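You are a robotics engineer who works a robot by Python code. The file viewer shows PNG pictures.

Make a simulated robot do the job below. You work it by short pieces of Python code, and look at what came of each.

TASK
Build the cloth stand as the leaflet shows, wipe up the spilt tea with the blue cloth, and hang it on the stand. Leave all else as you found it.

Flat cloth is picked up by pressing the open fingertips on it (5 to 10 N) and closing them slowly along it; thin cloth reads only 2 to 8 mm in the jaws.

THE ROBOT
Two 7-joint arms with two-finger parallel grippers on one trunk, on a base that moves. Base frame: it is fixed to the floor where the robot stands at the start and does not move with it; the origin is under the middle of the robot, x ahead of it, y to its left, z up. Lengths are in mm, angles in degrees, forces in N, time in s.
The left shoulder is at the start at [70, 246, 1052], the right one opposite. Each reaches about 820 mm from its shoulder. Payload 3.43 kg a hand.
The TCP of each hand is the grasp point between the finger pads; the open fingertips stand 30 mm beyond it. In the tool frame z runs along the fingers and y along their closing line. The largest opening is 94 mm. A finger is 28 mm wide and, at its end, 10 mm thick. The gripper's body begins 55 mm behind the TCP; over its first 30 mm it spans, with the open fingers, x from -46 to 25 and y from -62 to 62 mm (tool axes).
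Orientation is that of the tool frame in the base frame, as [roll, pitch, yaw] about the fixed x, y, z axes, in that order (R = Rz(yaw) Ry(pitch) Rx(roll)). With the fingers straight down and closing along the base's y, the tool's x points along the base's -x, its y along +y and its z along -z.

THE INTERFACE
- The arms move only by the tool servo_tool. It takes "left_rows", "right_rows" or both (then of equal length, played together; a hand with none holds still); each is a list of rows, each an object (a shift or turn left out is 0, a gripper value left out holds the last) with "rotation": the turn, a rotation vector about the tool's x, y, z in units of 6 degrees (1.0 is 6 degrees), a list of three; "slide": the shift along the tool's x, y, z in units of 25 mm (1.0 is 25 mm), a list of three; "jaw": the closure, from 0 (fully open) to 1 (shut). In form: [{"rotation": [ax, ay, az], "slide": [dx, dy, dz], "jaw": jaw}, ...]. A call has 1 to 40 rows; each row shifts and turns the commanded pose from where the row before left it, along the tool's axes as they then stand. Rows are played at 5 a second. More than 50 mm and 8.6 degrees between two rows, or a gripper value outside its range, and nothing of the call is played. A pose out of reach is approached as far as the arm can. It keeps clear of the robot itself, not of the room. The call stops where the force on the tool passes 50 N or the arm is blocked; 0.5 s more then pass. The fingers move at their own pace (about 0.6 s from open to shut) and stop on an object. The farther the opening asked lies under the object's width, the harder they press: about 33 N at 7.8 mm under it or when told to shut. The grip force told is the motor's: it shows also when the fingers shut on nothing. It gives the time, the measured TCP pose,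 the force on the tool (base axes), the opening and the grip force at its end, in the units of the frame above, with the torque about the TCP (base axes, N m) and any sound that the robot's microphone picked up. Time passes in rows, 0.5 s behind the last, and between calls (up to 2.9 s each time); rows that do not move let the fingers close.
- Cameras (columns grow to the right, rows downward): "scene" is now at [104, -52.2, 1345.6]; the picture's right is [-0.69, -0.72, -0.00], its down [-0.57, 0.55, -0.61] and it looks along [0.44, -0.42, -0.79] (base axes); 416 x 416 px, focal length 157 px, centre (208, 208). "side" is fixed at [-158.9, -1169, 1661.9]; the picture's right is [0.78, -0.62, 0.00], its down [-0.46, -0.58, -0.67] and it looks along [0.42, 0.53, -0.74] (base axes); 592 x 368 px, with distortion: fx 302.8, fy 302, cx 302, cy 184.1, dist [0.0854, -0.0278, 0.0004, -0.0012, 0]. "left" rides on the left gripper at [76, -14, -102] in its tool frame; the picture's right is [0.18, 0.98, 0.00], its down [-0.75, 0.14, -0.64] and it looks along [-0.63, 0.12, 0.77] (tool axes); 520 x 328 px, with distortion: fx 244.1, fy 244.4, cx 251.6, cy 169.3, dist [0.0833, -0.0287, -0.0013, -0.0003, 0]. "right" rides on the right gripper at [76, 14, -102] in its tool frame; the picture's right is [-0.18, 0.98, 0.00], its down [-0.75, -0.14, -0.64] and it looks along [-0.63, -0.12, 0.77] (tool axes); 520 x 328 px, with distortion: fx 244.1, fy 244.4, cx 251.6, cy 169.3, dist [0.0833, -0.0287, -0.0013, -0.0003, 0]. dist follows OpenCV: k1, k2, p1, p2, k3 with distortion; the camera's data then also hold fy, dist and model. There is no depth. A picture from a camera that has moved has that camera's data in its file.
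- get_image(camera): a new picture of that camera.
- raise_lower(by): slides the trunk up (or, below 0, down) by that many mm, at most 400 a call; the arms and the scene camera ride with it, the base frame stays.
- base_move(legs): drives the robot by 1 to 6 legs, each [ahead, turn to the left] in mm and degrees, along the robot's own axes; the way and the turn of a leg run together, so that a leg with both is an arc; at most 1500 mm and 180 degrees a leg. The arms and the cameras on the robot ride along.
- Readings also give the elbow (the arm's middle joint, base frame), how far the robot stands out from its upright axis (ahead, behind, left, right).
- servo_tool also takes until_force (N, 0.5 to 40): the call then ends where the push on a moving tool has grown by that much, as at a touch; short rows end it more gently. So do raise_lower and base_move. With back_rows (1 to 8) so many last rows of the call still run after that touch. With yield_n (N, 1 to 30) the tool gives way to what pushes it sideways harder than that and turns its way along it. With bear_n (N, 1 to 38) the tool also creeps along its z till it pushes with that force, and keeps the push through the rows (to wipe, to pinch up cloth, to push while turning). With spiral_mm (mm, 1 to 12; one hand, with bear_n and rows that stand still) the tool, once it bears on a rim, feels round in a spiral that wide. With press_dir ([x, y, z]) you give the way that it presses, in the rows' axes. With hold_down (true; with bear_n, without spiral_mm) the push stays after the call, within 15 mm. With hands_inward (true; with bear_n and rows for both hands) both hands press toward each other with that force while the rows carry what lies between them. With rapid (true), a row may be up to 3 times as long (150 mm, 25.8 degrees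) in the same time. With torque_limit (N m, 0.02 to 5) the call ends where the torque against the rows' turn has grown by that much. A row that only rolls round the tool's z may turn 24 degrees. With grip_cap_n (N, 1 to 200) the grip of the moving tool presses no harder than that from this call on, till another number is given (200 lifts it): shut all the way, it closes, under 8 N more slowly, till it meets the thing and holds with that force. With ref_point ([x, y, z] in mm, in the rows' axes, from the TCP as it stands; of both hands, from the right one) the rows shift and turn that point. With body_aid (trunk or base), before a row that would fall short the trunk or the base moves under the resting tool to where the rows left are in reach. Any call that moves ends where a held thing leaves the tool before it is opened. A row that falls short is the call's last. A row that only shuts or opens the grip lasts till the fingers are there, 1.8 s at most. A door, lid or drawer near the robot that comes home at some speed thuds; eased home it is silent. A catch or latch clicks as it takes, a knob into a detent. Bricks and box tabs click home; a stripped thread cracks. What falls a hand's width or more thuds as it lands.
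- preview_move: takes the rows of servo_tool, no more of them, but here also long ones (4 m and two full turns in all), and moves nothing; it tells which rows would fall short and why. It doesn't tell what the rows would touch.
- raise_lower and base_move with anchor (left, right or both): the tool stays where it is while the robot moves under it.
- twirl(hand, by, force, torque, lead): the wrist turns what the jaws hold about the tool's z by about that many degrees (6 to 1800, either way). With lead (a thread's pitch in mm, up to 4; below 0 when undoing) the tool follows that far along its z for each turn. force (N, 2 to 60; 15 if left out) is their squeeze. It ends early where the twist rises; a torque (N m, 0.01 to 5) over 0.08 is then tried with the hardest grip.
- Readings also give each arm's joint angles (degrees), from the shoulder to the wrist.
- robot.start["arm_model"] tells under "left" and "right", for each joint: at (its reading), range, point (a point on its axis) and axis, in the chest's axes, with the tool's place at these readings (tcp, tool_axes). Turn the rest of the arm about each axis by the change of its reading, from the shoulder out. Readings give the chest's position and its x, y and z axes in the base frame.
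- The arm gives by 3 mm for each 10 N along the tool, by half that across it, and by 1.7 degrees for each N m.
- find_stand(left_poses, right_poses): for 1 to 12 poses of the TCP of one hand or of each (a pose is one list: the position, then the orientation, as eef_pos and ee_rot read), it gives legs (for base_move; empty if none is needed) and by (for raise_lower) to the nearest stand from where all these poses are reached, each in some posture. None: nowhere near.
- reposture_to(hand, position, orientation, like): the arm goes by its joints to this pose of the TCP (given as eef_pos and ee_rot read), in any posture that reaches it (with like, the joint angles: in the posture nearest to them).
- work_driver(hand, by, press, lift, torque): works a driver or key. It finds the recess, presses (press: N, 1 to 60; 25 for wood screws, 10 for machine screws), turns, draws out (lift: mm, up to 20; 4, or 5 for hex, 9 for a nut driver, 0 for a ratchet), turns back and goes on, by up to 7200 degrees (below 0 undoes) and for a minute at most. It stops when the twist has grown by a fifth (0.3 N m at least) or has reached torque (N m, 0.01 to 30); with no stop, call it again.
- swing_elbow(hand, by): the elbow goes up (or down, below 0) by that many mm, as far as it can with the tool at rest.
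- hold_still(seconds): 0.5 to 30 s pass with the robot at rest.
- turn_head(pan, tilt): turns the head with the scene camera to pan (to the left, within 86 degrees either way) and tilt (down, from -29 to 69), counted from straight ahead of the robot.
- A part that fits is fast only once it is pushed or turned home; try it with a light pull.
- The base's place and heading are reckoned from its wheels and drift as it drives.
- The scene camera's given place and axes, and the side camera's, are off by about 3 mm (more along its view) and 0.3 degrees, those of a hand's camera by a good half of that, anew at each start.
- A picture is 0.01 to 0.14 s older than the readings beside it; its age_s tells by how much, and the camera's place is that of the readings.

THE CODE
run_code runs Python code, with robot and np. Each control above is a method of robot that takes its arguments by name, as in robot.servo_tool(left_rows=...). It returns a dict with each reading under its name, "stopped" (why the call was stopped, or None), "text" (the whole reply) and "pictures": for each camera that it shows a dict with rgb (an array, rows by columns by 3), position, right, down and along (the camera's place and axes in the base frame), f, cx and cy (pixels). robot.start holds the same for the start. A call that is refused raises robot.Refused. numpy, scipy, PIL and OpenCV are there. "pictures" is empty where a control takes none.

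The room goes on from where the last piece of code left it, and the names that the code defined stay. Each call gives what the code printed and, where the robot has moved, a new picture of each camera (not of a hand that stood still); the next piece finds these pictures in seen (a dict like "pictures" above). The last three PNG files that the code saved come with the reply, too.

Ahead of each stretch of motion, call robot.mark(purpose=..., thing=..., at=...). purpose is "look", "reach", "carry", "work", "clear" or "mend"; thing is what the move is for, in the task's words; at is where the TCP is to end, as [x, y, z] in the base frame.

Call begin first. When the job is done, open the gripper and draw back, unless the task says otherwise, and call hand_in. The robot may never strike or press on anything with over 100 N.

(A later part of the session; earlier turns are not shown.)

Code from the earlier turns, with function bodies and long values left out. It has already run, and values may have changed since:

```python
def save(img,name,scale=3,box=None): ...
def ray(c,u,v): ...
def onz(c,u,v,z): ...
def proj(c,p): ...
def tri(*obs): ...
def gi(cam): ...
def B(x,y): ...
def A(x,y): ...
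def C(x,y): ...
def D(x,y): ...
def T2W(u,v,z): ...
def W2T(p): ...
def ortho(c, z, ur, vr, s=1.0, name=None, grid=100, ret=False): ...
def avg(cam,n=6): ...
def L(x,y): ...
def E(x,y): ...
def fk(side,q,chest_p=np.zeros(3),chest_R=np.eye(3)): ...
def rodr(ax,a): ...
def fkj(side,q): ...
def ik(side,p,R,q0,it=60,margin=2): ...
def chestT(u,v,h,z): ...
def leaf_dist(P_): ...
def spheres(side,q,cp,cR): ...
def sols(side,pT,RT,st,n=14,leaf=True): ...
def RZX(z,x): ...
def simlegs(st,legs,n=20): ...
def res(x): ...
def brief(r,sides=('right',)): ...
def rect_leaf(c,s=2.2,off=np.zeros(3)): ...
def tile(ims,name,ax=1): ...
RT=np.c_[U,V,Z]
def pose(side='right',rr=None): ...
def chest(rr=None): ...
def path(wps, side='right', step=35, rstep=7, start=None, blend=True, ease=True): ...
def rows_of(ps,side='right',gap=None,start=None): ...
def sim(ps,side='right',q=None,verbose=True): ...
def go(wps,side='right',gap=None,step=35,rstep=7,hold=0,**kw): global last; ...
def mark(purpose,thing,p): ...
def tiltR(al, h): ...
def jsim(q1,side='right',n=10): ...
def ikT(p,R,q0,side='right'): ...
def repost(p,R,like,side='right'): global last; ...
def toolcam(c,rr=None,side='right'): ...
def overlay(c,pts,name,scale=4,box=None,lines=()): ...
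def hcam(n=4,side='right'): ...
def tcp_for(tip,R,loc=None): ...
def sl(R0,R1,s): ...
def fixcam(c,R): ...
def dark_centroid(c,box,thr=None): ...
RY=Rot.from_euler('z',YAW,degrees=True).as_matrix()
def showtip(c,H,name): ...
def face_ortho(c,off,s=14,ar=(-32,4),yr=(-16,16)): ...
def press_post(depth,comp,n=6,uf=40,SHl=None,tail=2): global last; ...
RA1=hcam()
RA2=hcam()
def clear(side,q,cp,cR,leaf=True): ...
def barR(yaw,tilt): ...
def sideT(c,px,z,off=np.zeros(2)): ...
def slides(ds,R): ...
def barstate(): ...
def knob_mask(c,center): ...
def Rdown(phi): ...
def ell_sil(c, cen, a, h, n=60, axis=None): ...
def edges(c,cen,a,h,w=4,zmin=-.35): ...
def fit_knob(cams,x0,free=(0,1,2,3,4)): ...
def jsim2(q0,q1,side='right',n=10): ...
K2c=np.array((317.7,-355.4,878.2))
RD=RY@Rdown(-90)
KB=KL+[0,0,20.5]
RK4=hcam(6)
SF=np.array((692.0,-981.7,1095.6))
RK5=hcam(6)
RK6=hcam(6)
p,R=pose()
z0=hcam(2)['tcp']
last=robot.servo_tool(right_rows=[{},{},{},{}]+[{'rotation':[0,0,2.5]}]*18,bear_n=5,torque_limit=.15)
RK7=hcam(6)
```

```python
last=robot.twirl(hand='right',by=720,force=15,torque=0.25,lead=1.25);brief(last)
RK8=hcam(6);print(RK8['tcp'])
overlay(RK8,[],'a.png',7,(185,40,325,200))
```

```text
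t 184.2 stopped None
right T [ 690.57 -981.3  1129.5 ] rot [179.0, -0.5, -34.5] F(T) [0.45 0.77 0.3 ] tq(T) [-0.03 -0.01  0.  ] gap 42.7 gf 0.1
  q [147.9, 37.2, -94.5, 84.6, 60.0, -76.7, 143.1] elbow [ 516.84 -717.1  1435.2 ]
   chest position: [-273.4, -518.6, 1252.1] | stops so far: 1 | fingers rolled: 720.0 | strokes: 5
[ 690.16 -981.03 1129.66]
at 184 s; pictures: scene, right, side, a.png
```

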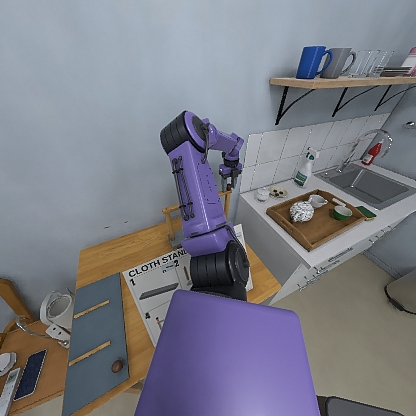

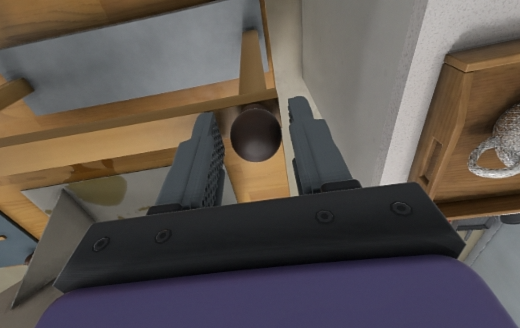

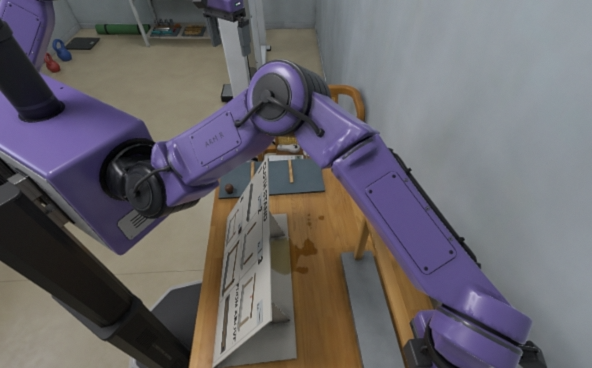

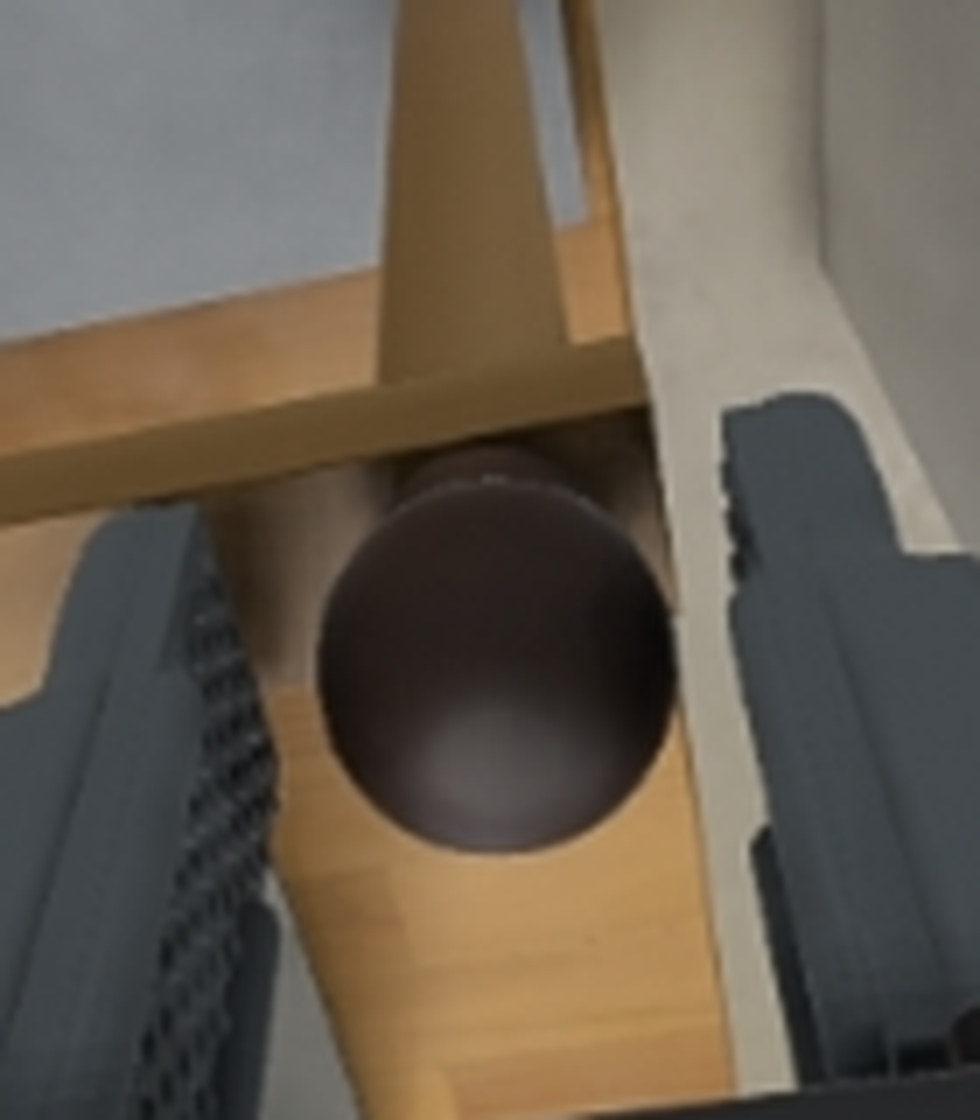

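```python
last=robot.twirl(hand='right',by=1260,force=15,torque=0.25,lead=1.1);brief(last)
RK9=hcam(6);print(RK9['tcp'])
overlay(RK9,[],'a.png',7,(185,40,325,200))
```

```text
t 239.2 stopped the twist at the wrist rose to the torque asked for
right T [ 690.32 -981.11 1126.9 ] rot [179.8, 1.0, 76.8] F(T) [ 0.41 -0.09 -0.2 ] tq(T) [-0.03 -0.02  0.  ] gap 42.8 gf 0.1
  q [160.7, 36.7, -92.1, 84.8, 43.0, -70.8, 38.4] elbow [ 488.   -744.29 1459.  ]
   chest position: [-273.4, -518.6, 1252.1] | stops so far: 1 | fingers rolled: 616.0 | strokes: 6 | stopped: the twist at the wrist rose to the torque asked for
[ 690.27 -980.06 1127.3 ]
at 239 s; pictures: scene, right, side, a.png
```

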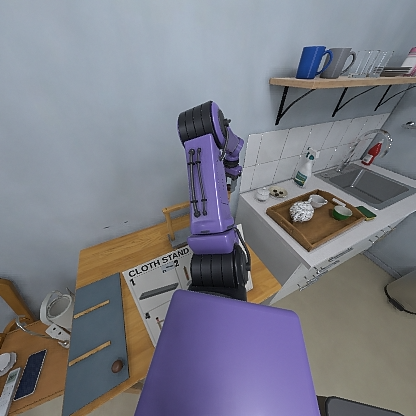

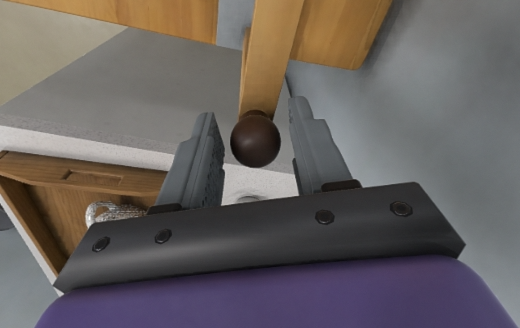

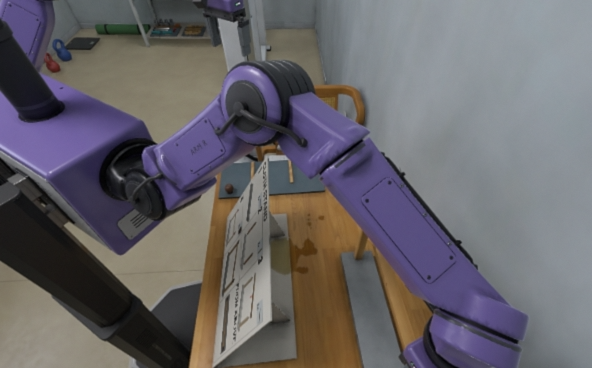

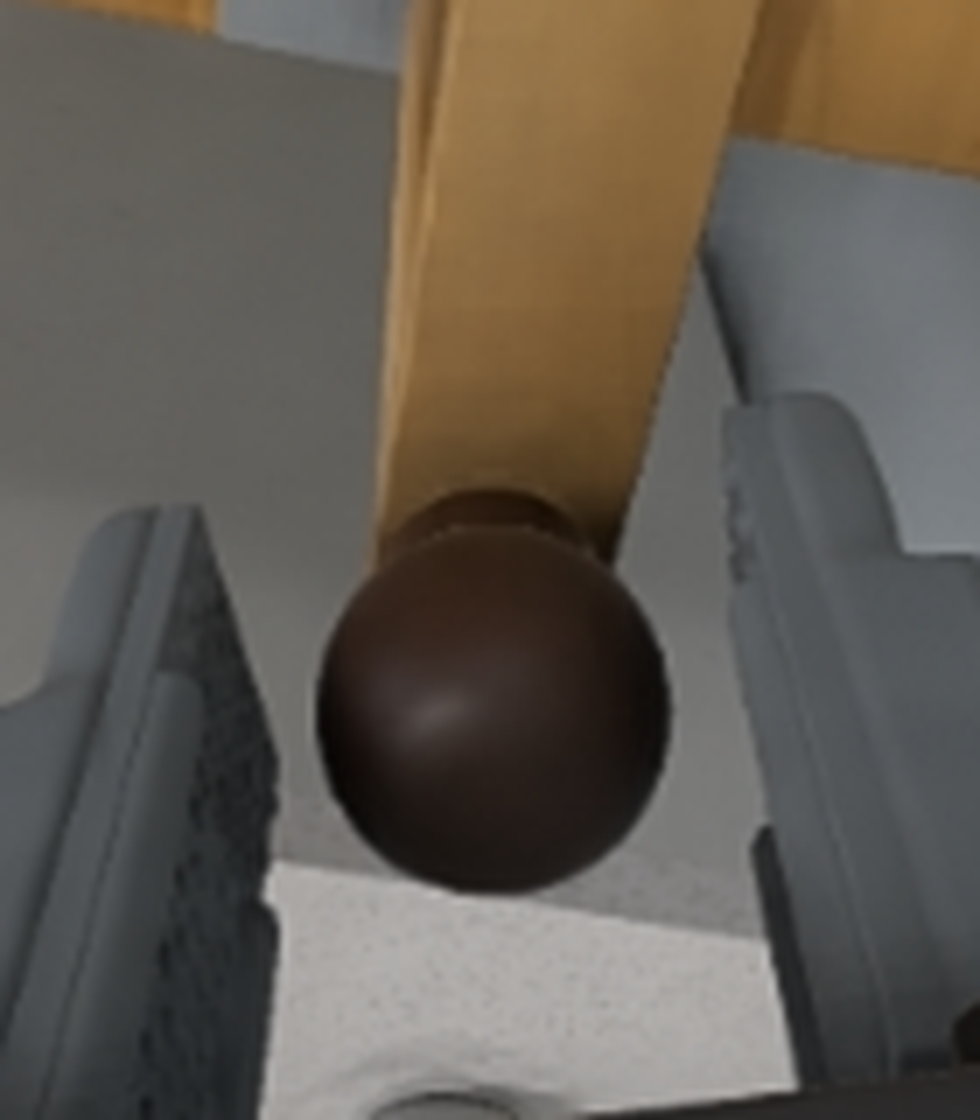

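```python
p,R=pose()
R180=RY@Rdown(180)
wps=[(p+[0,0,50],R),((670,-560,1175),sl(R,R180,.5)),((560,-355,1080),sl(R,R180,.8)),((410,-350,985),R180),(K2c+[0,0,75],R180)]
ps=path(wps,step=42);print(len(ps));q=sim(ps);print(robot.preview_move(right_rows=rows_of(ps))['text'])
sim(path([(K2c+[0,0,16],R180)],start=ps[-1]),q=q)
```

```text
25
0 [ 690. -981. 1148.] [161.  35. -93.  84.  43. -74.  40.] elb [ 483. -743. 1461.] clr 124 dq 3
3 [ 686. -885. 1176.] [158.  20. -85.  97.  43. -73.  39.] elb [ 451. -677. 1495.] clr 128 dq 6
6 [ 680. -760. 1176.] [155.   5. -72. 109.  45. -70.  40.] elb [ 411. -611. 1508.] clr 133 dq 5
9 [ 674. -635. 1175.] [153.  -6. -57. 112.  49. -71.  45.] elb [ 375. -562. 1505.] clr 108 dq 5
12 [ 648. -519. 1156.] [151. -14. -43. 111.  53. -70.  49.] elb [ 344. -524. 1492.] clr 89 dq 5
15 [ 593. -417. 1108.] [149. -21. -26. 111.  55. -63.  51.] elb [ 318. -495. 1476.] clr 75 dq 6
18 [ 518. -354. 1053.] [149. -21.  -8. 112.  47. -50.  54.] elb [ 312. -490. 1471.] clr 52 dq 6
21 [ 413. -351.  989.] [149. -21.  10. 122.  36. -30.  55.] elb [ 305. -485. 1468.] clr 39 dq 6
24 [ 318. -355.  953.] [146. -21.  26. 125.   8. -18.  88.] elb [ 304. -474. 1457.] clr 68 dq 10
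right hand would fall short: row 24 (row 24: the arm would meet the robot's body; short by 38.0 mm and 0.0 degrees; another posture of the arm reaches the last pose; with body_aid the robot looks for a place from which the rows are in reach)
0 [ 318. -355.  924.] [139. -21.  25. 123.  -6. -14.  98.] elb [ 319. -455. 1435.] clr 58 dq 14
1 [ 318. -355.  894.] [132. -21.  23. 120. -23. -11. 112.] elb [ 333. -439. 1409.] clr 49 dq 17
at 239 s; pictures: scene, side
```

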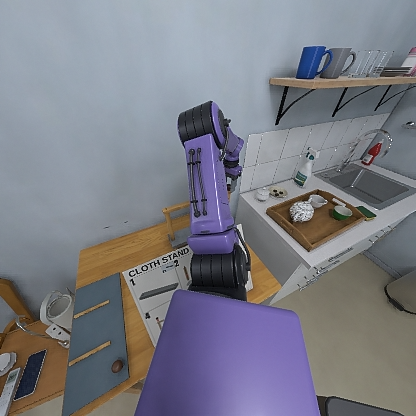

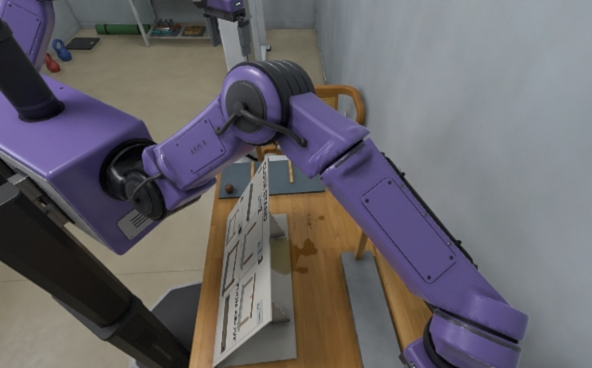

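```python
for phi in (180,225,270):
  Rk=RY@Rdown(phi);Rm=RY@Rdown((110+phi)/2)
  for hz in (60,):
    wps=[(p+[0,0,50],R),((670,-560,1175),Rm),((570,-350,1070),sl(Rm,Rk,.6)),((440,-345,960),Rk),(K2c+[0,0,hz],Rk),(K2c+[0,0,16],Rk)]
    ps=path(wps,step=42);print(phi,hz,len(ps),robot.preview_move(right_rows=rows_of(ps))['text'])
cp,cR=chest();stN=(cp[0],cp[1],52.2,cp[2])
for c,q in sols('right',K2c+[0,0,16],R180,stN,30)[:14]: print('  ',round(c),q.round(),(cR@fkj('right',q)[2][3]+cp).round())
```

```text
180 60 27 right hand would fall short: row 24 (row 24: the arm would meet the robot's body; short by 29.0 mm and 0.0 degrees; another posture of the arm reaches the last pose; with body_aid the robot looks for a place from which the rows are in reach)
225 60 27 right hand would fall short: row 24 (row 24: the arm would meet the robot's body; short by 41.0 mm and 0.0 degrees; another posture of the arm reaches the last pose; with body_aid the robot looks for a place from which the rows are in reach)
270 60 30 right hand would fall short: row 27 (row 27: the arm would meet the robot's body; short by 27.0 mm and 0.0 degrees; another posture of the arm reaches the last pose; with body_aid the robot looks for a place from which the rows are in reach)
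   49 [109.  15.  42. 120.  73.  51. -42.] [ 504. -496. 1326.]
   49 [106.  18.  45. 120. -81. -56. 166.] [ 516. -506. 1310.]
   49 [123.  -5.  30. 120.  99.  26. -39.] [ 416. -456. 1389.]
   49 [132. -21.  23. 120. 149.  11. -71.] [ 334. -439. 1409.]
   49 [132. -21.  23. 120. -23. -11. 113.] [ 333. -439. 1409.]
   49 [132. -21.  23. 120. -23. -11. 113.] [ 333. -439. 1409.]
   49 [132. -21.  23. 120. -23. -11. 112.] [ 333. -439. 1409.]
   49 [132. -21.  23. 120. 150.  11. -72.] [ 333. -439. 1409.]
   49 [132. -21.  23. 120. -23. -11. 112.] [ 333. -439. 1409.]
   49 [132. -21.  23. 120. -23. -11. 112.] [ 333. -439. 1409.]
   49 [132. -21.  23. 120. -23. -11. 112.] [ 333. -439. 1409.]
   49 [132. -21.  23. 120. -23. -11. 112.] [ 333. -439. 1409.]
   49 [132. -21.  23. 120. -23. -11. 112.] [ 333. -439. 1409.]
   49 [132. -21.  23. 120. -23. -11. 112.] [ 333. -439. 1409.]
at 239 s; pictures: scene, side
```

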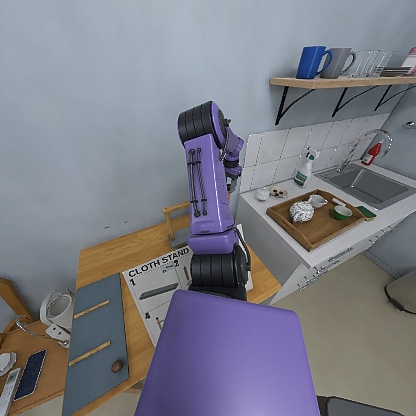

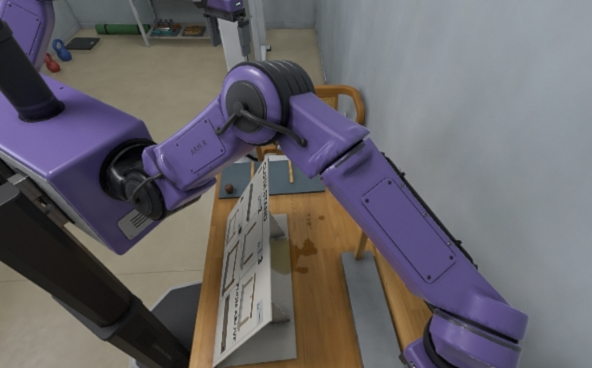

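```python
Rk=RY@Rdown(225);Rm=RY@Rdown(165)
wps=[(p+[0,0,50],R),((670,-600,1175),Rm),((585,-370,1080),RY@Rdown(200))]
ps=path(wps,step=45);q1=sim(ps);print(robot.preview_move(right_rows=rows_of(ps))['text'])
q2=ikT(K2c+[0,0,70],Rk,[122,6,42,122,-58,-40,100]);print(q2.round());jsim2(q1,q2)
sim(path([(K2c+[0,0,16],Rk)],start=(K2c+[0,0,70],Rk)),q=q2)
```

```text
0 [ 690. -981. 1147.] [161.  35. -93.  84.  43. -74.  40.] elb [ 483. -743. 1461.] clr 124 dq 3
3 [ 685. -882. 1176.] [159.  19. -84.  98.  41. -73.  34.] elb [ 447. -680. 1497.] clr 130 dq 6
6 [ 678. -751. 1176.] [158.   5. -69. 110.  41. -69.  29.] elb [ 405. -620. 1513.] clr 134 dq 5
9 [ 670. -620. 1174.] [157.  -4. -52. 112.  43. -69.  28.] elb [ 372. -578. 1512.] clr 112 dq 6
12 [ 634. -503. 1135.] [154. -11. -35. 114.  46. -63.  23.] elb [ 350. -541. 1501.] clr 95 dq 6
15 [ 592. -389. 1088.] [147. -16. -20. 107.  48. -58.  20.] elb [ 343. -499. 1474.] clr 82 dq 4
16 [ 585. -370. 1080.] [146. -17. -18. 105.  48. -58.  20.] elb [ 342. -491. 1468.] clr 82 dq 2
every row is in reach
[128.   6.  36. 125. -62. -38. 107.]
0.0 tip [ 585. -370. 1050.] elb [ 342. -491. 1468.] wr [ 585. -370. 1270.] clr 82
0.1 tip [ 559. -390. 1018.] elb [ 354. -490. 1463.] wr [ 566. -363. 1236.] clr 59
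0.2 tip [ 534. -406.  991.] elb [ 365. -489. 1459.] wr [ 542. -357. 1206.] clr 45
0.3 tip [ 510. -417.  970.] elb [ 377. -489. 1454.] wr [ 517. -353. 1180.] clr 43
0.4 tip [ 488. -424.  953.] elb [ 388. -488. 1449.] wr [ 489. -350. 1160.] clr 43
0.5 tip [ 466. -424.  938.] elb [ 398. -489. 1443.] wr [ 459. -348. 1144.] clr 34
0.6 tip [ 442. -419.  926.] elb [ 409. -489. 1437.] wr [ 429. -347. 1134.] clr 27
0.7 tip [ 416. -409.  918.] elb [ 419. -490. 1432.] wr [ 400. -348. 1128.] clr 25
0.8 tip [ 387. -394.  913.] elb [ 429. -492. 1426.] wr [ 371. -349. 1127.] clr 31
0.9 tip [ 354. -375.  912.] elb [ 439. -494. 1420.] wr [ 343. -352. 1131.] clr 46
1.0 tip [ 318. -355.  918.] elb [ 448. -496. 1414.] wr [ 318. -355. 1138.] clr 67
0 [ 318. -355.  921.] [125.   2.  34. 122. -66. -34. 109.] elb [ 441. -478. 1398.] clr 61 dq 5
1 [ 318. -355.  894.] [121.  -1.  32. 120. -71. -31. 112.] elb [ 434. -462. 1381.] clr 55 dq 5
at 239 s; pictures: scene, side
```

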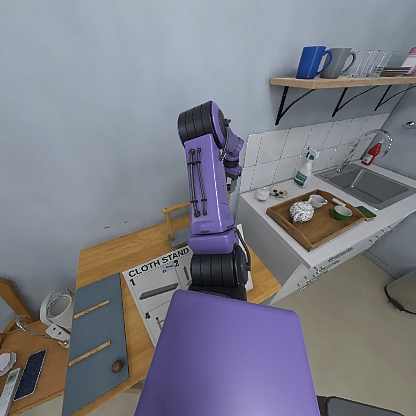

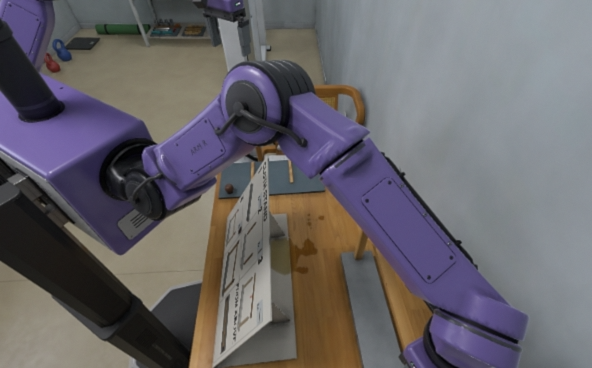

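```python
wps=[(p+[0,0,50],R),((670,-600,1175),Rm),((610,-370,1090),RY@Rdown(200)),((480,-315,1000),Rk)]
ps=path(wps,step=45);pv=robot.preview_move(right_rows=rows_of(ps))['text'];print(pv);sim(ps,verbose=False)
if 'every row' in pv:
    mark("reach","second knob",K2c+[0,0,16])
    go(wps,gap=46,step=45)
    q2=ikT(K2c+[0,0,80],Rk,[124,4,40,123,-58,-38,100]);print(q2.round());jsim(q2)
    print(robot.preview_move(right_rows=rows_of(path([(K2c+[0,0,70],Rk),(K2c+[0,0,16],Rk)])))['text'])
```

```text
every row is in reach
t 244.0 stopped None
right T [ 480.62 -313.39  999.4 ] rot [179.9, -0.1, -169.3] F(T) [-0.13  0.75  0.7 ] tq(T) [-0.01 -0.03 -0.02] gap 45.7 gf 0.1
  q [141.2, -13.4, 4.1, 107.5, 24.3, -38.6, 17.8] elbow [ 355.53 -479.53 1452.9 ]
   right joints allow a turn about the tool's z of: [20.0, -260.0] | chest position: [-273.3, -518.5, 1252.4] | stops so far: 1
   clearance 42
[131.   6.  36. 125. -59. -38. 105.]
0.0 tip [ 481. -313.  969.] elb [ 358. -480. 1453.] wr [ 481. -313. 1189.] clr 42 tipleaf 170.0
0.1 tip [ 462. -328.  956.] elb [ 367. -481. 1451.] wr [ 465. -316. 1176.] clr 48 tipleaf 151.0
0.2 tip [ 444. -342.  946.] elb [ 376. -482. 1449.] wr [ 449. -319. 1164.] clr 54 tipleaf 134.0
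0.3 tip [ 428. -353.  938.] elb [ 385. -484. 1446.] wr [ 432. -322. 1155.] clr 61 tipleaf 120.0
0.4 tip [ 412. -362.  931.] elb [ 393. -486. 1443.] wr [ 415. -326. 1148.] clr 62 tipleaf 107.0
0.5 tip [ 397. -367.  927.] elb [ 402. -488. 1440.] wr [ 398. -330. 1144.] clr 56 tipleaf 98.0
0.6 tip [ 382. -370.  924.] elb [ 411. -490. 1437.] wr [ 381. -335. 1141.] clr 53 tipleaf 92.0
0.7 tip [ 366. -370.  922.] elb [ 419. -492. 1434.] wr [ 364. -340. 1140.] clr 52 tipleaf 90.0
0.8 tip [ 351. -368.  922.] elb [ 427. -495. 1431.] wr [ 348. -345. 1141.] clr 55 tipleaf 92.0
0.9 tip [ 335. -363.  924.] elb [ 435. -498. 1427.] wr [ 332. -350. 1144.] clr 61 tipleaf 99.0
1.0 tip [ 318. -355.  928.] elb [ 443. -501. 1424.] wr [ 318. -355. 1148.] clr 70 tipleaf 111.0
every row is in reach
at 244 s; pictures: scene, right, side
```

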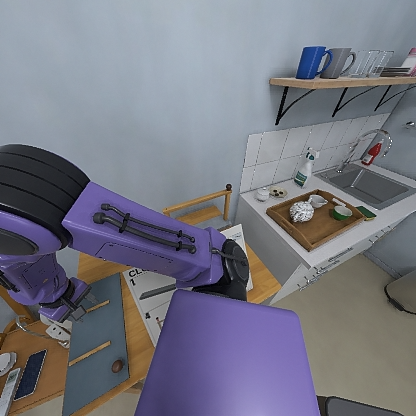

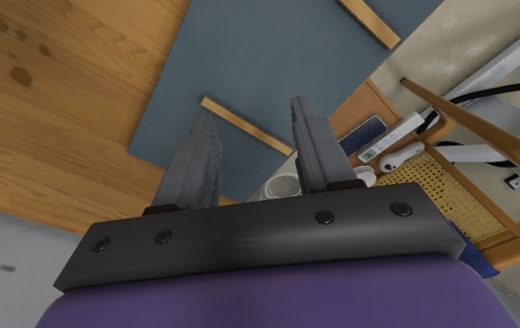

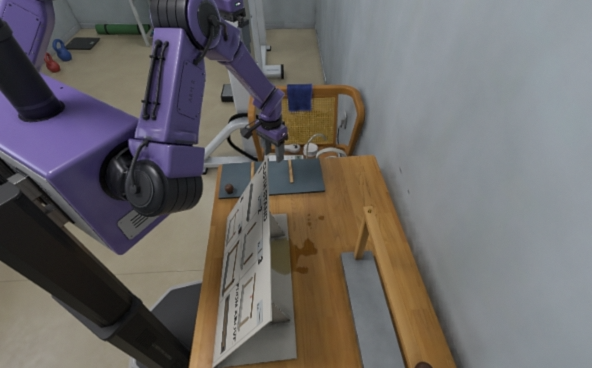

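```python
q2=ikT(K2c+[0,0,70],Rk,q2)
repost(K2c+[0,0,70],Rk,q2)
RL1=hcam();k,e=fit_knob([RL1],(*K2c[:2],878,14.45,16.1),free=(0,1));print(k,e,RL1['tcp'])
k3,e=fit_knob([RL1,RA1,RA2],(*K2c,14.5,15.9));print(k3,e)
P_,px=ell_sil(RL1,k[:3],k[3],k[4],30);overlay(RL1,P_@RT.T,'a.png',5,(160,0,340,180))
print(robot.preview_move(right_rows=rows_of(path([(K2c+[0,0,16],Rk)],step=22)))['text'])
```

```text
t 246.2 stopped None
right T [ 317.36 -355.39  947.6 ] rot [-180.0, 0.0, -169.2] F(T) [0.14 0.33 0.7 ] tq(T) [-0.   -0.01  0.  ] gap 45.7 gf 0.1
  q [132.1, 0.9, 34.0, 124.7, -56.0, -32.5, 101.7] elbow [ 420.59 -489.74 1427.5 ]
   chest position: [-273.0, -519.7, 1251.3] | stops so far: 1
   clearance 67
[ 318.54 -355.89  878.     14.45   16.1 ] 0.4418214877288755 [ 316.8  -354.92  948.3 ]
[ 317.75 -355.43  877.68   14.59   15.66] 0.7039726273148011
every row is in reach
at 246 s; pictures: scene, right, side, a.png
```

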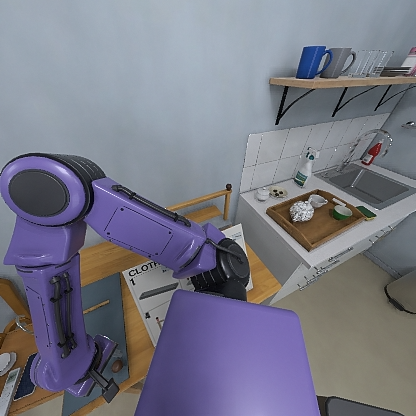

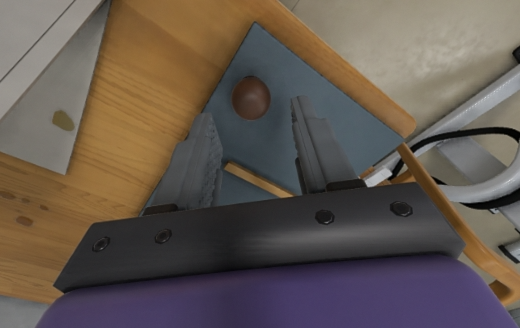

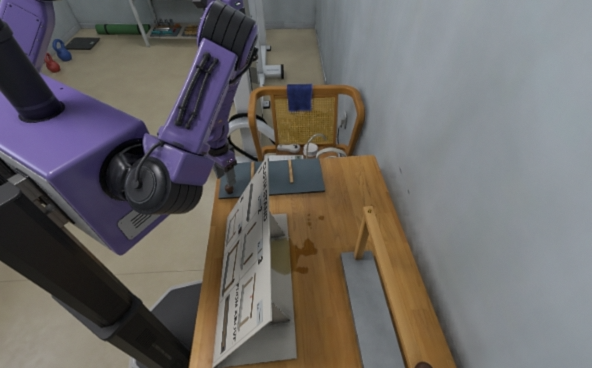

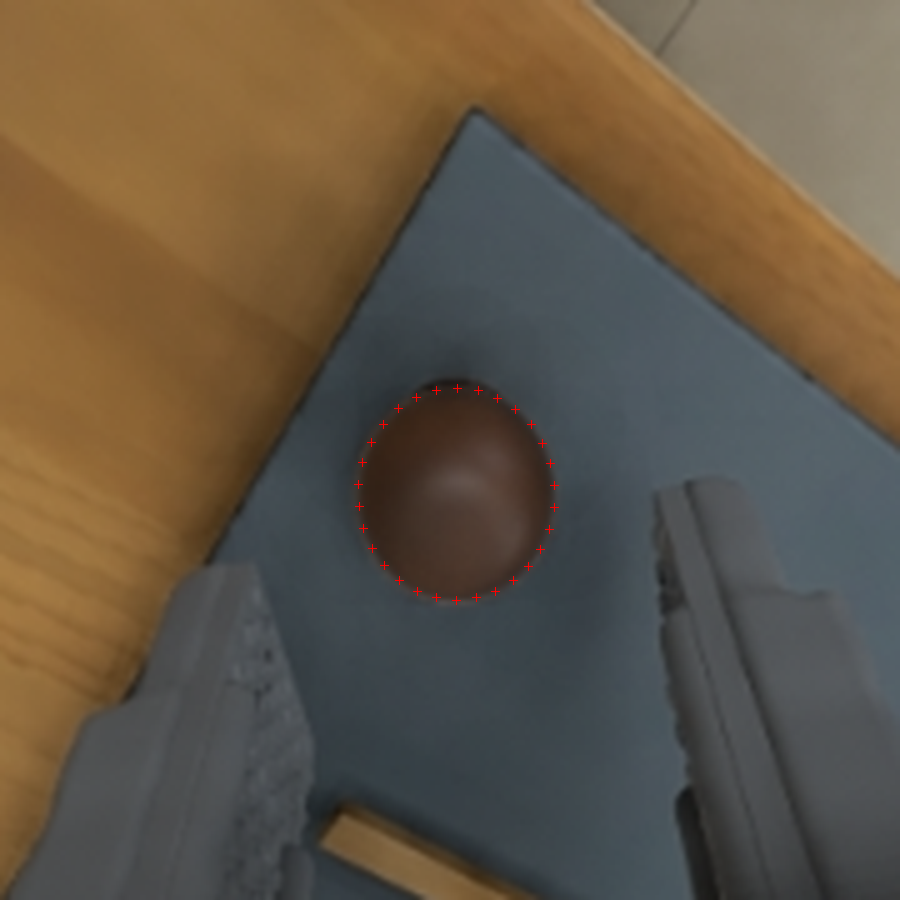

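```python
K2c=np.array((318.0,-355.4,878.0))
p,R=pose()
go([(p+(K2c+[0,0,17]-RL1['tcp']),Rk)],gap=41,step=22,hold=1)
RL2=hcam();k,e=fit_knob([RL2],(*K2c,14.45,16.1),free=(0,1));kl=RL2['R'].T@(k[:3]-RL2['tcp']);print(k,e,RL2['tcp'],kl)
P_,px=ell_sil(RL2,k[:3],k[3],k[4],30);overlay(RL2,P_@RT.T,'a.png',6,(180,60,340,220))
```

```text
t 247.5 stopped None
right T [ 319.92 -354.92  895.3 ] rot [179.9, -0.1, -169.2] F(T) [-1.06 -0.21 -0.7 ] tq(T) [-0.02 -0.02  0.01] gap 41.0 gf 0.1
  q [124.9, -6.9, 28.5, 119.8, -64.1, -23.7, 105.5] elbow [ 404.59 -452.44 1395.8 ]
   right joints allow a turn about the tool's z of: [70.0, -290.0] | chest position: [-272.8, -518.0, 1252.7] | stops so far: 1
   clearance 56
[ 319.4  -355.64  878.     14.45   16.1 ] 0.3277308335700177 [ 319.38 -354.12  895.37] [ 1.01 -1.14 17.37]
at 248 s; pictures: scene, right, side, a.png
```

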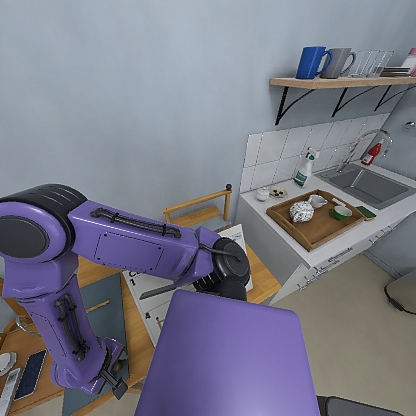

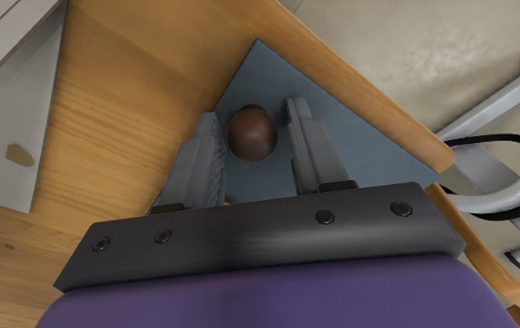

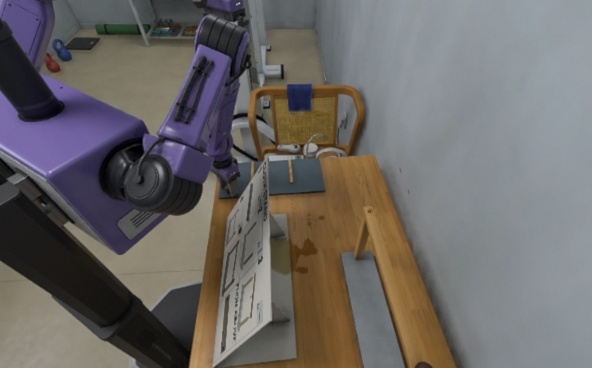

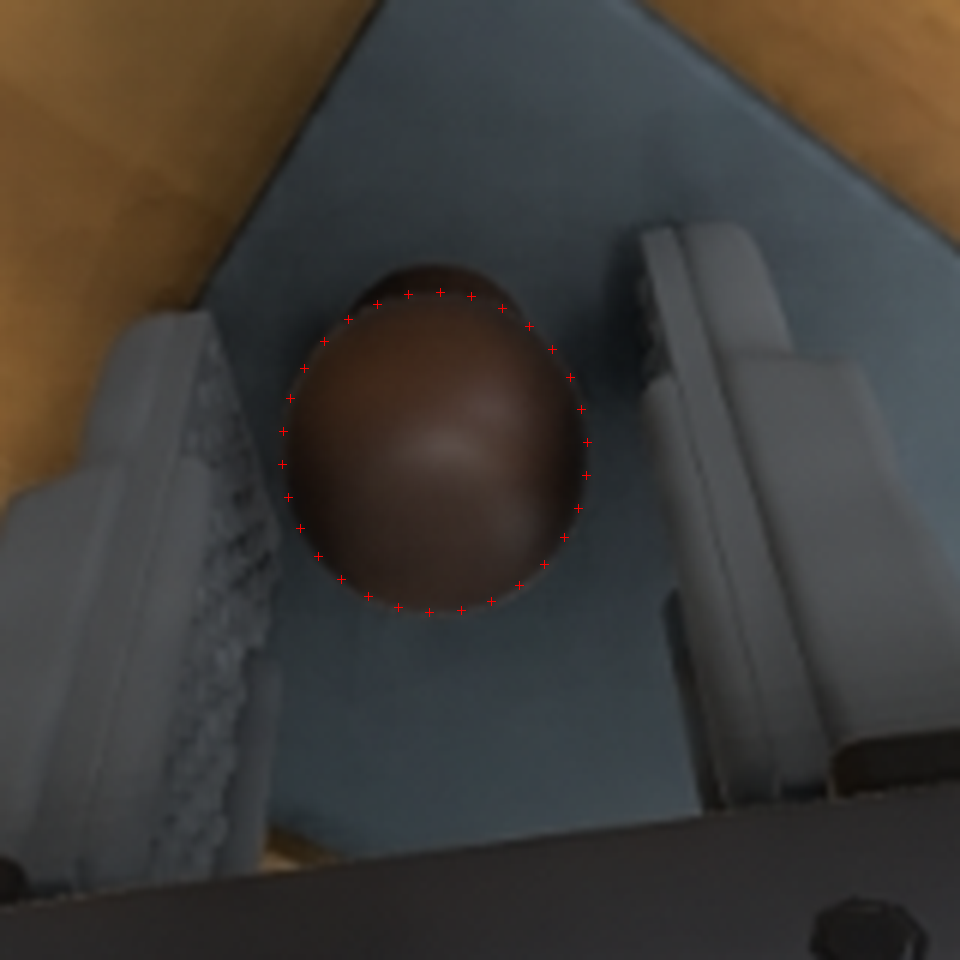

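```python
last=robot.servo_tool(right_rows=[{'slide':[.9/25,-.4/25,0],'jaw':.62},{},{'jaw':1.0},{}]);brief(last)
RL3=hcam();k,e=fit_knob([RL3],(*K2c,14.45,16.1),free=(0,1));KL=RL3['R'].T@(k[:3]-RL3['tcp']);print(k,e,RL3['tcp'],KL)
KB=KL+[0,0,20.5]
p,R=pose()
RN=RY@Rdown(300);SN=np.array((698.2,-658.6,1096.5))
tN=SN+[0,0,24]-RN@KB
wps=[(p+[5,3,50],R),((480,-320,990),R),((620,-390,1095),RY@Rdown(260)),(tN+[-10,50,15],RN),(tN,RN)]
ps=path(wps,step=42);print(len(ps));sim(ps);pv=robot.preview_move(right_rows=rows_of(ps))['text'];print(pv)
```

```text
t 249.1 stopped None
right T [ 320.09 -356.84  893.4 ] rot [179.9, -0.1, -169.0] F(T) [-0.08 -0.05 -0.3 ] tq(T) [ 0.01  0.02 -0.03] gap 27.9 gf 32.9
  q [125.1, -7.3, 28.4, 120.0, -64.4, -23.2, 105.8] elbow [ 404.4  -449.94 1396.7 ]
   right joints allow a turn about the tool's z of: [70.0, -290.0] | chest position: [-272.7, -518.0, 1252.7] | stops so far: 1
[ 318.94 -356.68  878.     14.45   16.1 ] 0.7483208223480478 [ 318.78 -355.96  894.17] [ 0.36 -0.66 16.17]
19
0 [ 322. -356.  913.] [127.  -4.  30. 122. -62. -26. 103.] elb [ 414. -465. 1407.] clr 57 dq 4
3 [ 409. -336.  969.] [130.  16.  30. 118. -51. -43.  85.] elb [ 486. -537. 1416.] clr 71 dq 7
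6 [ 509. -335. 1012.] [132.  31.  29. 109. -44. -59.  63.] elb [ 527. -602. 1405.] clr 46 dq 9
9 [ 590. -375. 1073.] [140.  47.  29. 105. -41. -76.  36.] elb [ 545. -680. 1394.] clr 78 dq 9
12 [ 641. -458. 1119.] [155.  66.  23. 108. -41. -96.  15.] elb [ 544. -776. 1359.] clr 122 dq 8
15 [ 675. -567. 1157.] [ 168.   99.   33.  109.  -32. -148.   16.] elb [ 530. -842. 1220.] clr 45 dq 20
18 [ 697. -659. 1157.] [ 140.  108.   66.  108.  -24. -162.    6.] elb [ 494. -879. 1196.] clr 6 dq 3
every row is in reach
at 249 s; pictures: scene, right, side
```

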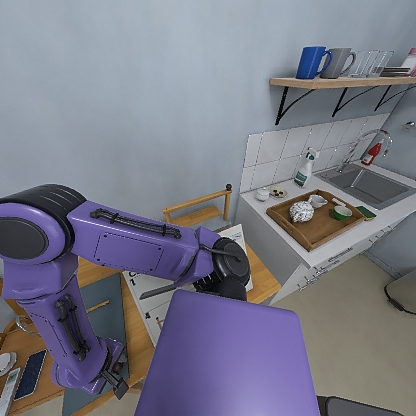

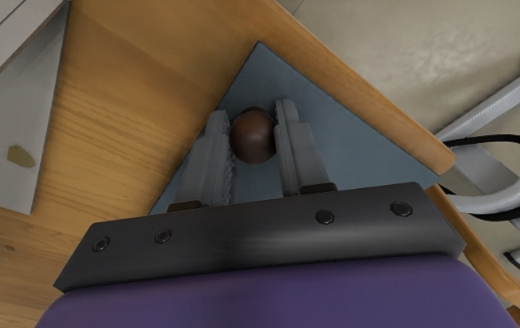

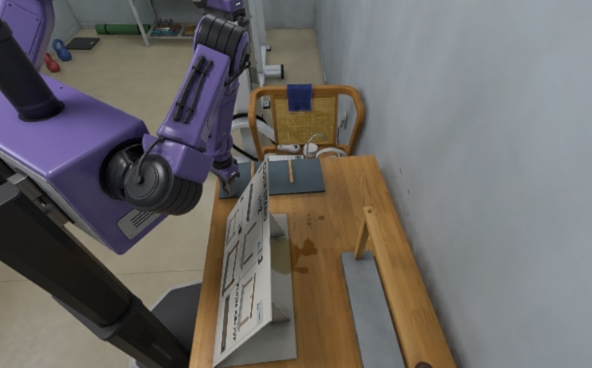

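```python
mark("carry","second knob",SN-[0,0,7]-RN@KB)
go([(p+[5,3,50],R),((480,-318,990),R),((585,-350,1080),RY@Rdown(245))],step=42)
tN2=tN+[0,0,12]
q2=ikT(tN2,RN,[155,5,-55,108,39,-65,-116]);print(q2.round());jsim(q2)
```

```text
t 251.7 stopped None
right T [ 587.94 -348.27 1083.4 ] rot [-179.9, 0.2, -149.2] F(T) [ 0.32 -0.86  0.2 ] tq(T) [-0.01  0.   -0.01] gap 27.9 gf 33.0
  q [137.5, 41.7, 30.9, 100.9, -36.8, -76.3, 43.4] elbow [ 540.2  -656.86 1399.8 ]
   right joints allow a turn about the tool's z of: [190.0, -240.0] | chest position: [-272.8, -518.1, 1252.2] | stops so far: 1
   clearance 85
[ 156.    3.  -56.  107.   40.  -69. -113.]
0.0 tip [ 587. -348. 1054.] elb [ 539. -655. 1402.] wr [ 587. -348. 1274.] clr 85 tipleaf 174.0
0.1 tip [ 583. -384. 1030.] elb [ 531. -645. 1413.] wr [ 597. -360. 1249.] clr 80 tipleaf 161.0
0.2 tip [ 583. -420. 1015.] elb [ 521. -637. 1425.] wr [ 611. -379. 1230.] clr 84 tipleaf 154.0
0.3 tip [ 587. -456. 1009.] elb [ 511. -630. 1436.] wr [ 628. -403. 1218.] clr 75 tipleaf 156.0
0.4 tip [ 596. -490. 1009.] elb [ 499. -623. 1448.] wr [ 646. -431. 1215.] clr 80 tipleaf 163.0
0.5 tip [ 607. -522. 1016.] elb [ 486. -618. 1459.] wr [ 665. -464. 1220.] clr 95 tipleaf 170.0
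0.6 tip [ 621. -552. 1028.] elb [ 472. -613. 1470.] wr [ 682. -500. 1233.] clr 111 tipleaf 176.0
0.7 tip [ 638. -579. 1047.] elb [ 457. -609. 1481.] wr [ 695. -538. 1255.] clr 128 tipleaf 183.0
0.8 tip [ 657. -605. 1071.] elb [ 440. -606. 1491.] wr [ 703. -577. 1284.] clr 120 tipleaf 194.0
0.9 tip [ 678. -632. 1102.] elb [ 422. -603. 1501.] wr [ 704. -618. 1320.] clr 119 tipleaf 209.0
1.0 tip [ 697. -659. 1139.] elb [ 403. -601. 1509.] wr [ 697. -659. 1359.] clr 126 tipleaf 230.0
at 252 s; pictures: scene, right, side
```

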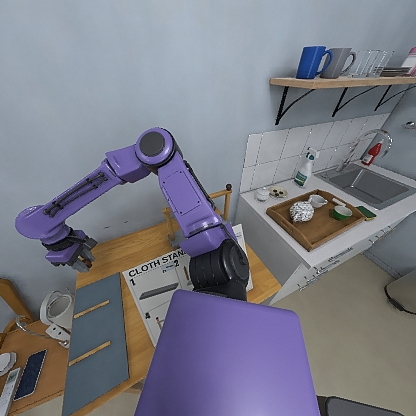

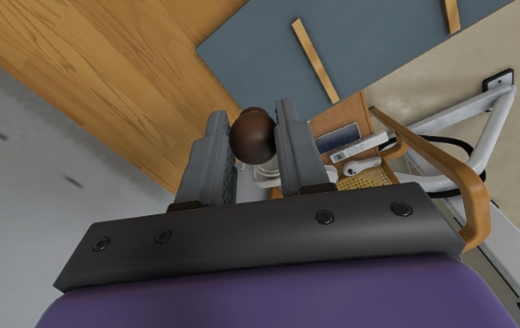

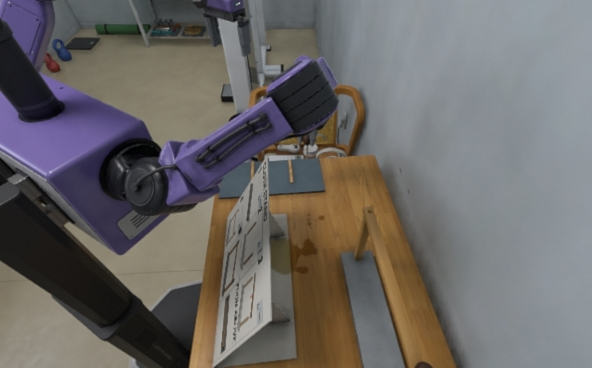

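```python
tN2=tN+[-10,48,18]
q2=ikT(tN2,RN,[160,5,-50,110,32,-65,-108]);print(q2.round());jsim(q2,n=5)
repost(tN2,RN,q2)
go([(tN,RN)],step=20,hold=1)
RL4=hcam(6);print(RL4['tcp'],RL4['tcp']+RL4['R']@KB)
tile([overlay(c,[],None,7,(205,60,305,180)) for c in (RL3,RL4)],'a.png')
tile([ortho(RL4,z,(675,720),(-690,-635),10,grid=5) for z in (1089.7,1095.6)],'b.png')
```

```text
[ 160.    2.  -48.  107.   35.  -68. -103.]
0.0 tip [ 587. -348. 1054.] elb [ 539. -655. 1402.] wr [ 587. -348. 1274.] clr 85 tipleaf 174.0
0.2 tip [ 582. -408. 1025.] elb [ 519. -637. 1428.] wr [ 604. -372. 1241.] clr 88 tipleaf 152.0
0.4 tip [ 593. -468. 1022.] elb [ 494. -624. 1453.] wr [ 633. -413. 1232.] clr 76 tipleaf 154.0
0.6 tip [ 617. -520. 1042.] elb [ 463. -614. 1477.] wr [ 665. -470. 1251.] clr 103 tipleaf 165.0
0.8 tip [ 650. -566. 1083.] elb [ 428. -609. 1499.] wr [ 687. -537. 1298.] clr 136 tipleaf 184.0
1.0 tip [ 687. -611. 1145.] elb [ 388. -606. 1517.] wr [ 687. -611. 1365.] clr 125 tipleaf 220.0
t 254.9 stopped None
right T [ 687.54 -610.54 1174.5 ] rot [179.7, 0.0, -94.1] F(T) [-0.11 -0.19 -0.5 ] tq(T) [-0.01  0.02  0.03] gap 27.9 gf 33.5
  q [158.8, 1.2, -48.3, 107.3, 36.5, -69.1, -103.6] elbow [ 386.8  -600.03 1514.  ]
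   chest position: [-272.8, -518.4, 1252.5] | stops so far: 1
   clearance 123
t 256.2 stopped None
right T [ 696.17 -658.71 1158.  ] rot [-179.7, -0.2, -94.0] F(T) [ 0.47 -0.53  0.  ] tq(T) [ 0.03 -0.01 -0.02] gap 27.9 gf 33.0
  q [158.9, 5.7, -53.3, 108.0, 34.1, -65.1, -110.9] elbow [ 407.23 -620.28 1513.5 ]
   right joints allow a turn about the tool's z of: [300.0, -70.0] | chest position: [-271.9, -519.8, 1252.8] | stops so far: 1
   clearance 126
[ 695.95 -657.93 1158.06] [ 696.93 -657.94 1121.39]
at 256 s; pictures: scene, right, side, a.png, b.png
```

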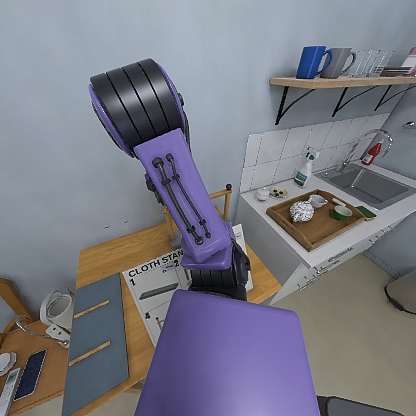

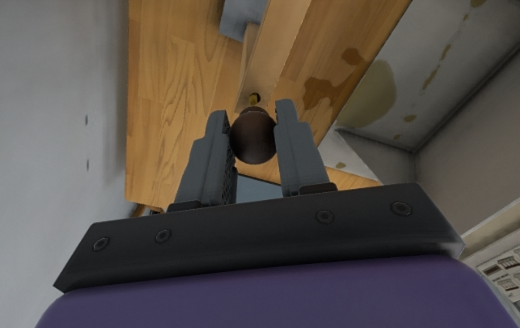

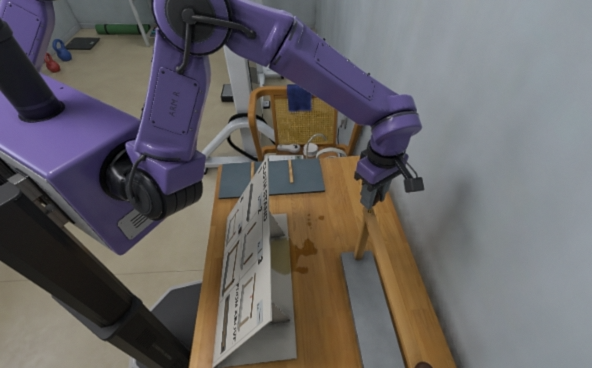

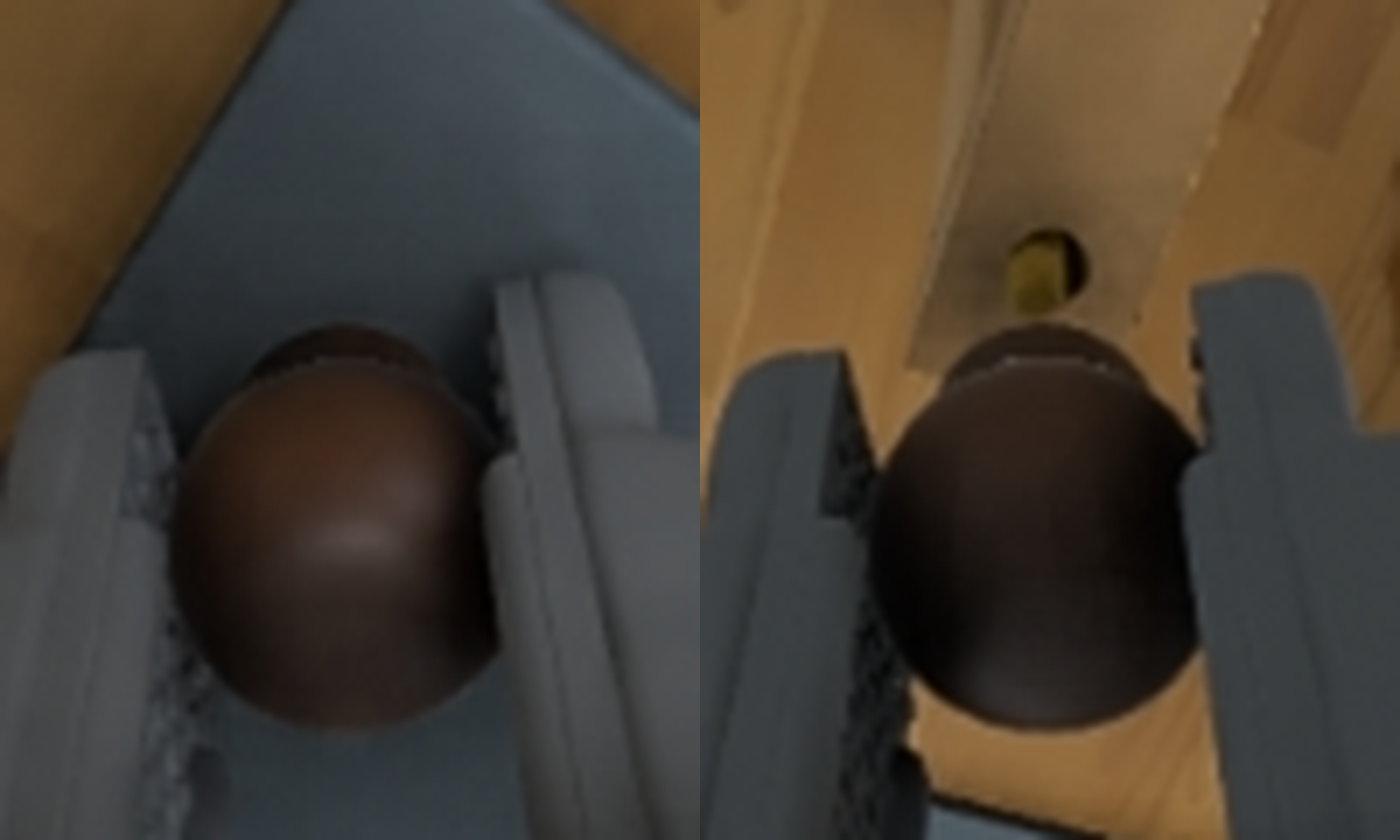

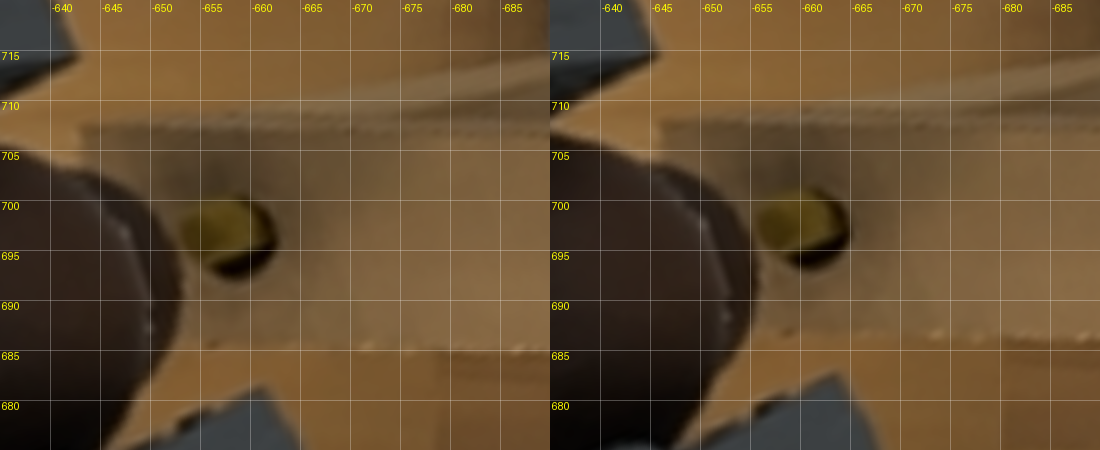

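```python
p,R=pose();SN=np.array((697.4,-658.4,1096.5))
mark("work","second knob",SN-[0,0,7]-RN@KB)
last=robot.servo_tool(right_rows=slides([(.5,-.5,-5),(0,0,-5),(0,0,-5),(0,0,-4),(0,0,-2)]+[(0,0,-1.2)]*7,R),until_force=3);brief(last)
RL5=hcam(6);print(RL5['tcp'],RL5['tcp']+RL5['R']@KB)
tile([ortho(c,1089.7,(675,720),(-690,-635),10,grid=5) for c in (RL4,RL5)],'b.png')
```

```text
t 259.3 stopped stopped in row 12 (right hand): the force on the tool changed by as much as was asked; the commanded pose now lies on the row's line, as far along as the tool got
right T [ 699.81 -660.64 1131.8 ] rot [179.8, 0.0, -94.1] F(T) [-0.59 -0.74  1.4 ] tq(T) [-0.03  0.23  0.01] gap 27.9 gf 32.8
  q [156.9, 8.5, -52.3, 108.3, 33.0, -60.9, -112.5] elbow [ 423.66 -617.12 1504.7 ]
   right joints allow a turn about the tool's z of: [300.0, -70.0] | chest position: [-271.9, -519.7, 1252.8] | stops so far: 1 | stopped in row 12 (right hand): the force on the tool changed by as much as was asked; the commanded pose now lies on the row's line, as far along as the tool got
[ 699.18 -659.54 1132.13] [ 699.82 -659.59 1095.45]
at 259 s; pictures: scene, right, side, b.png
```

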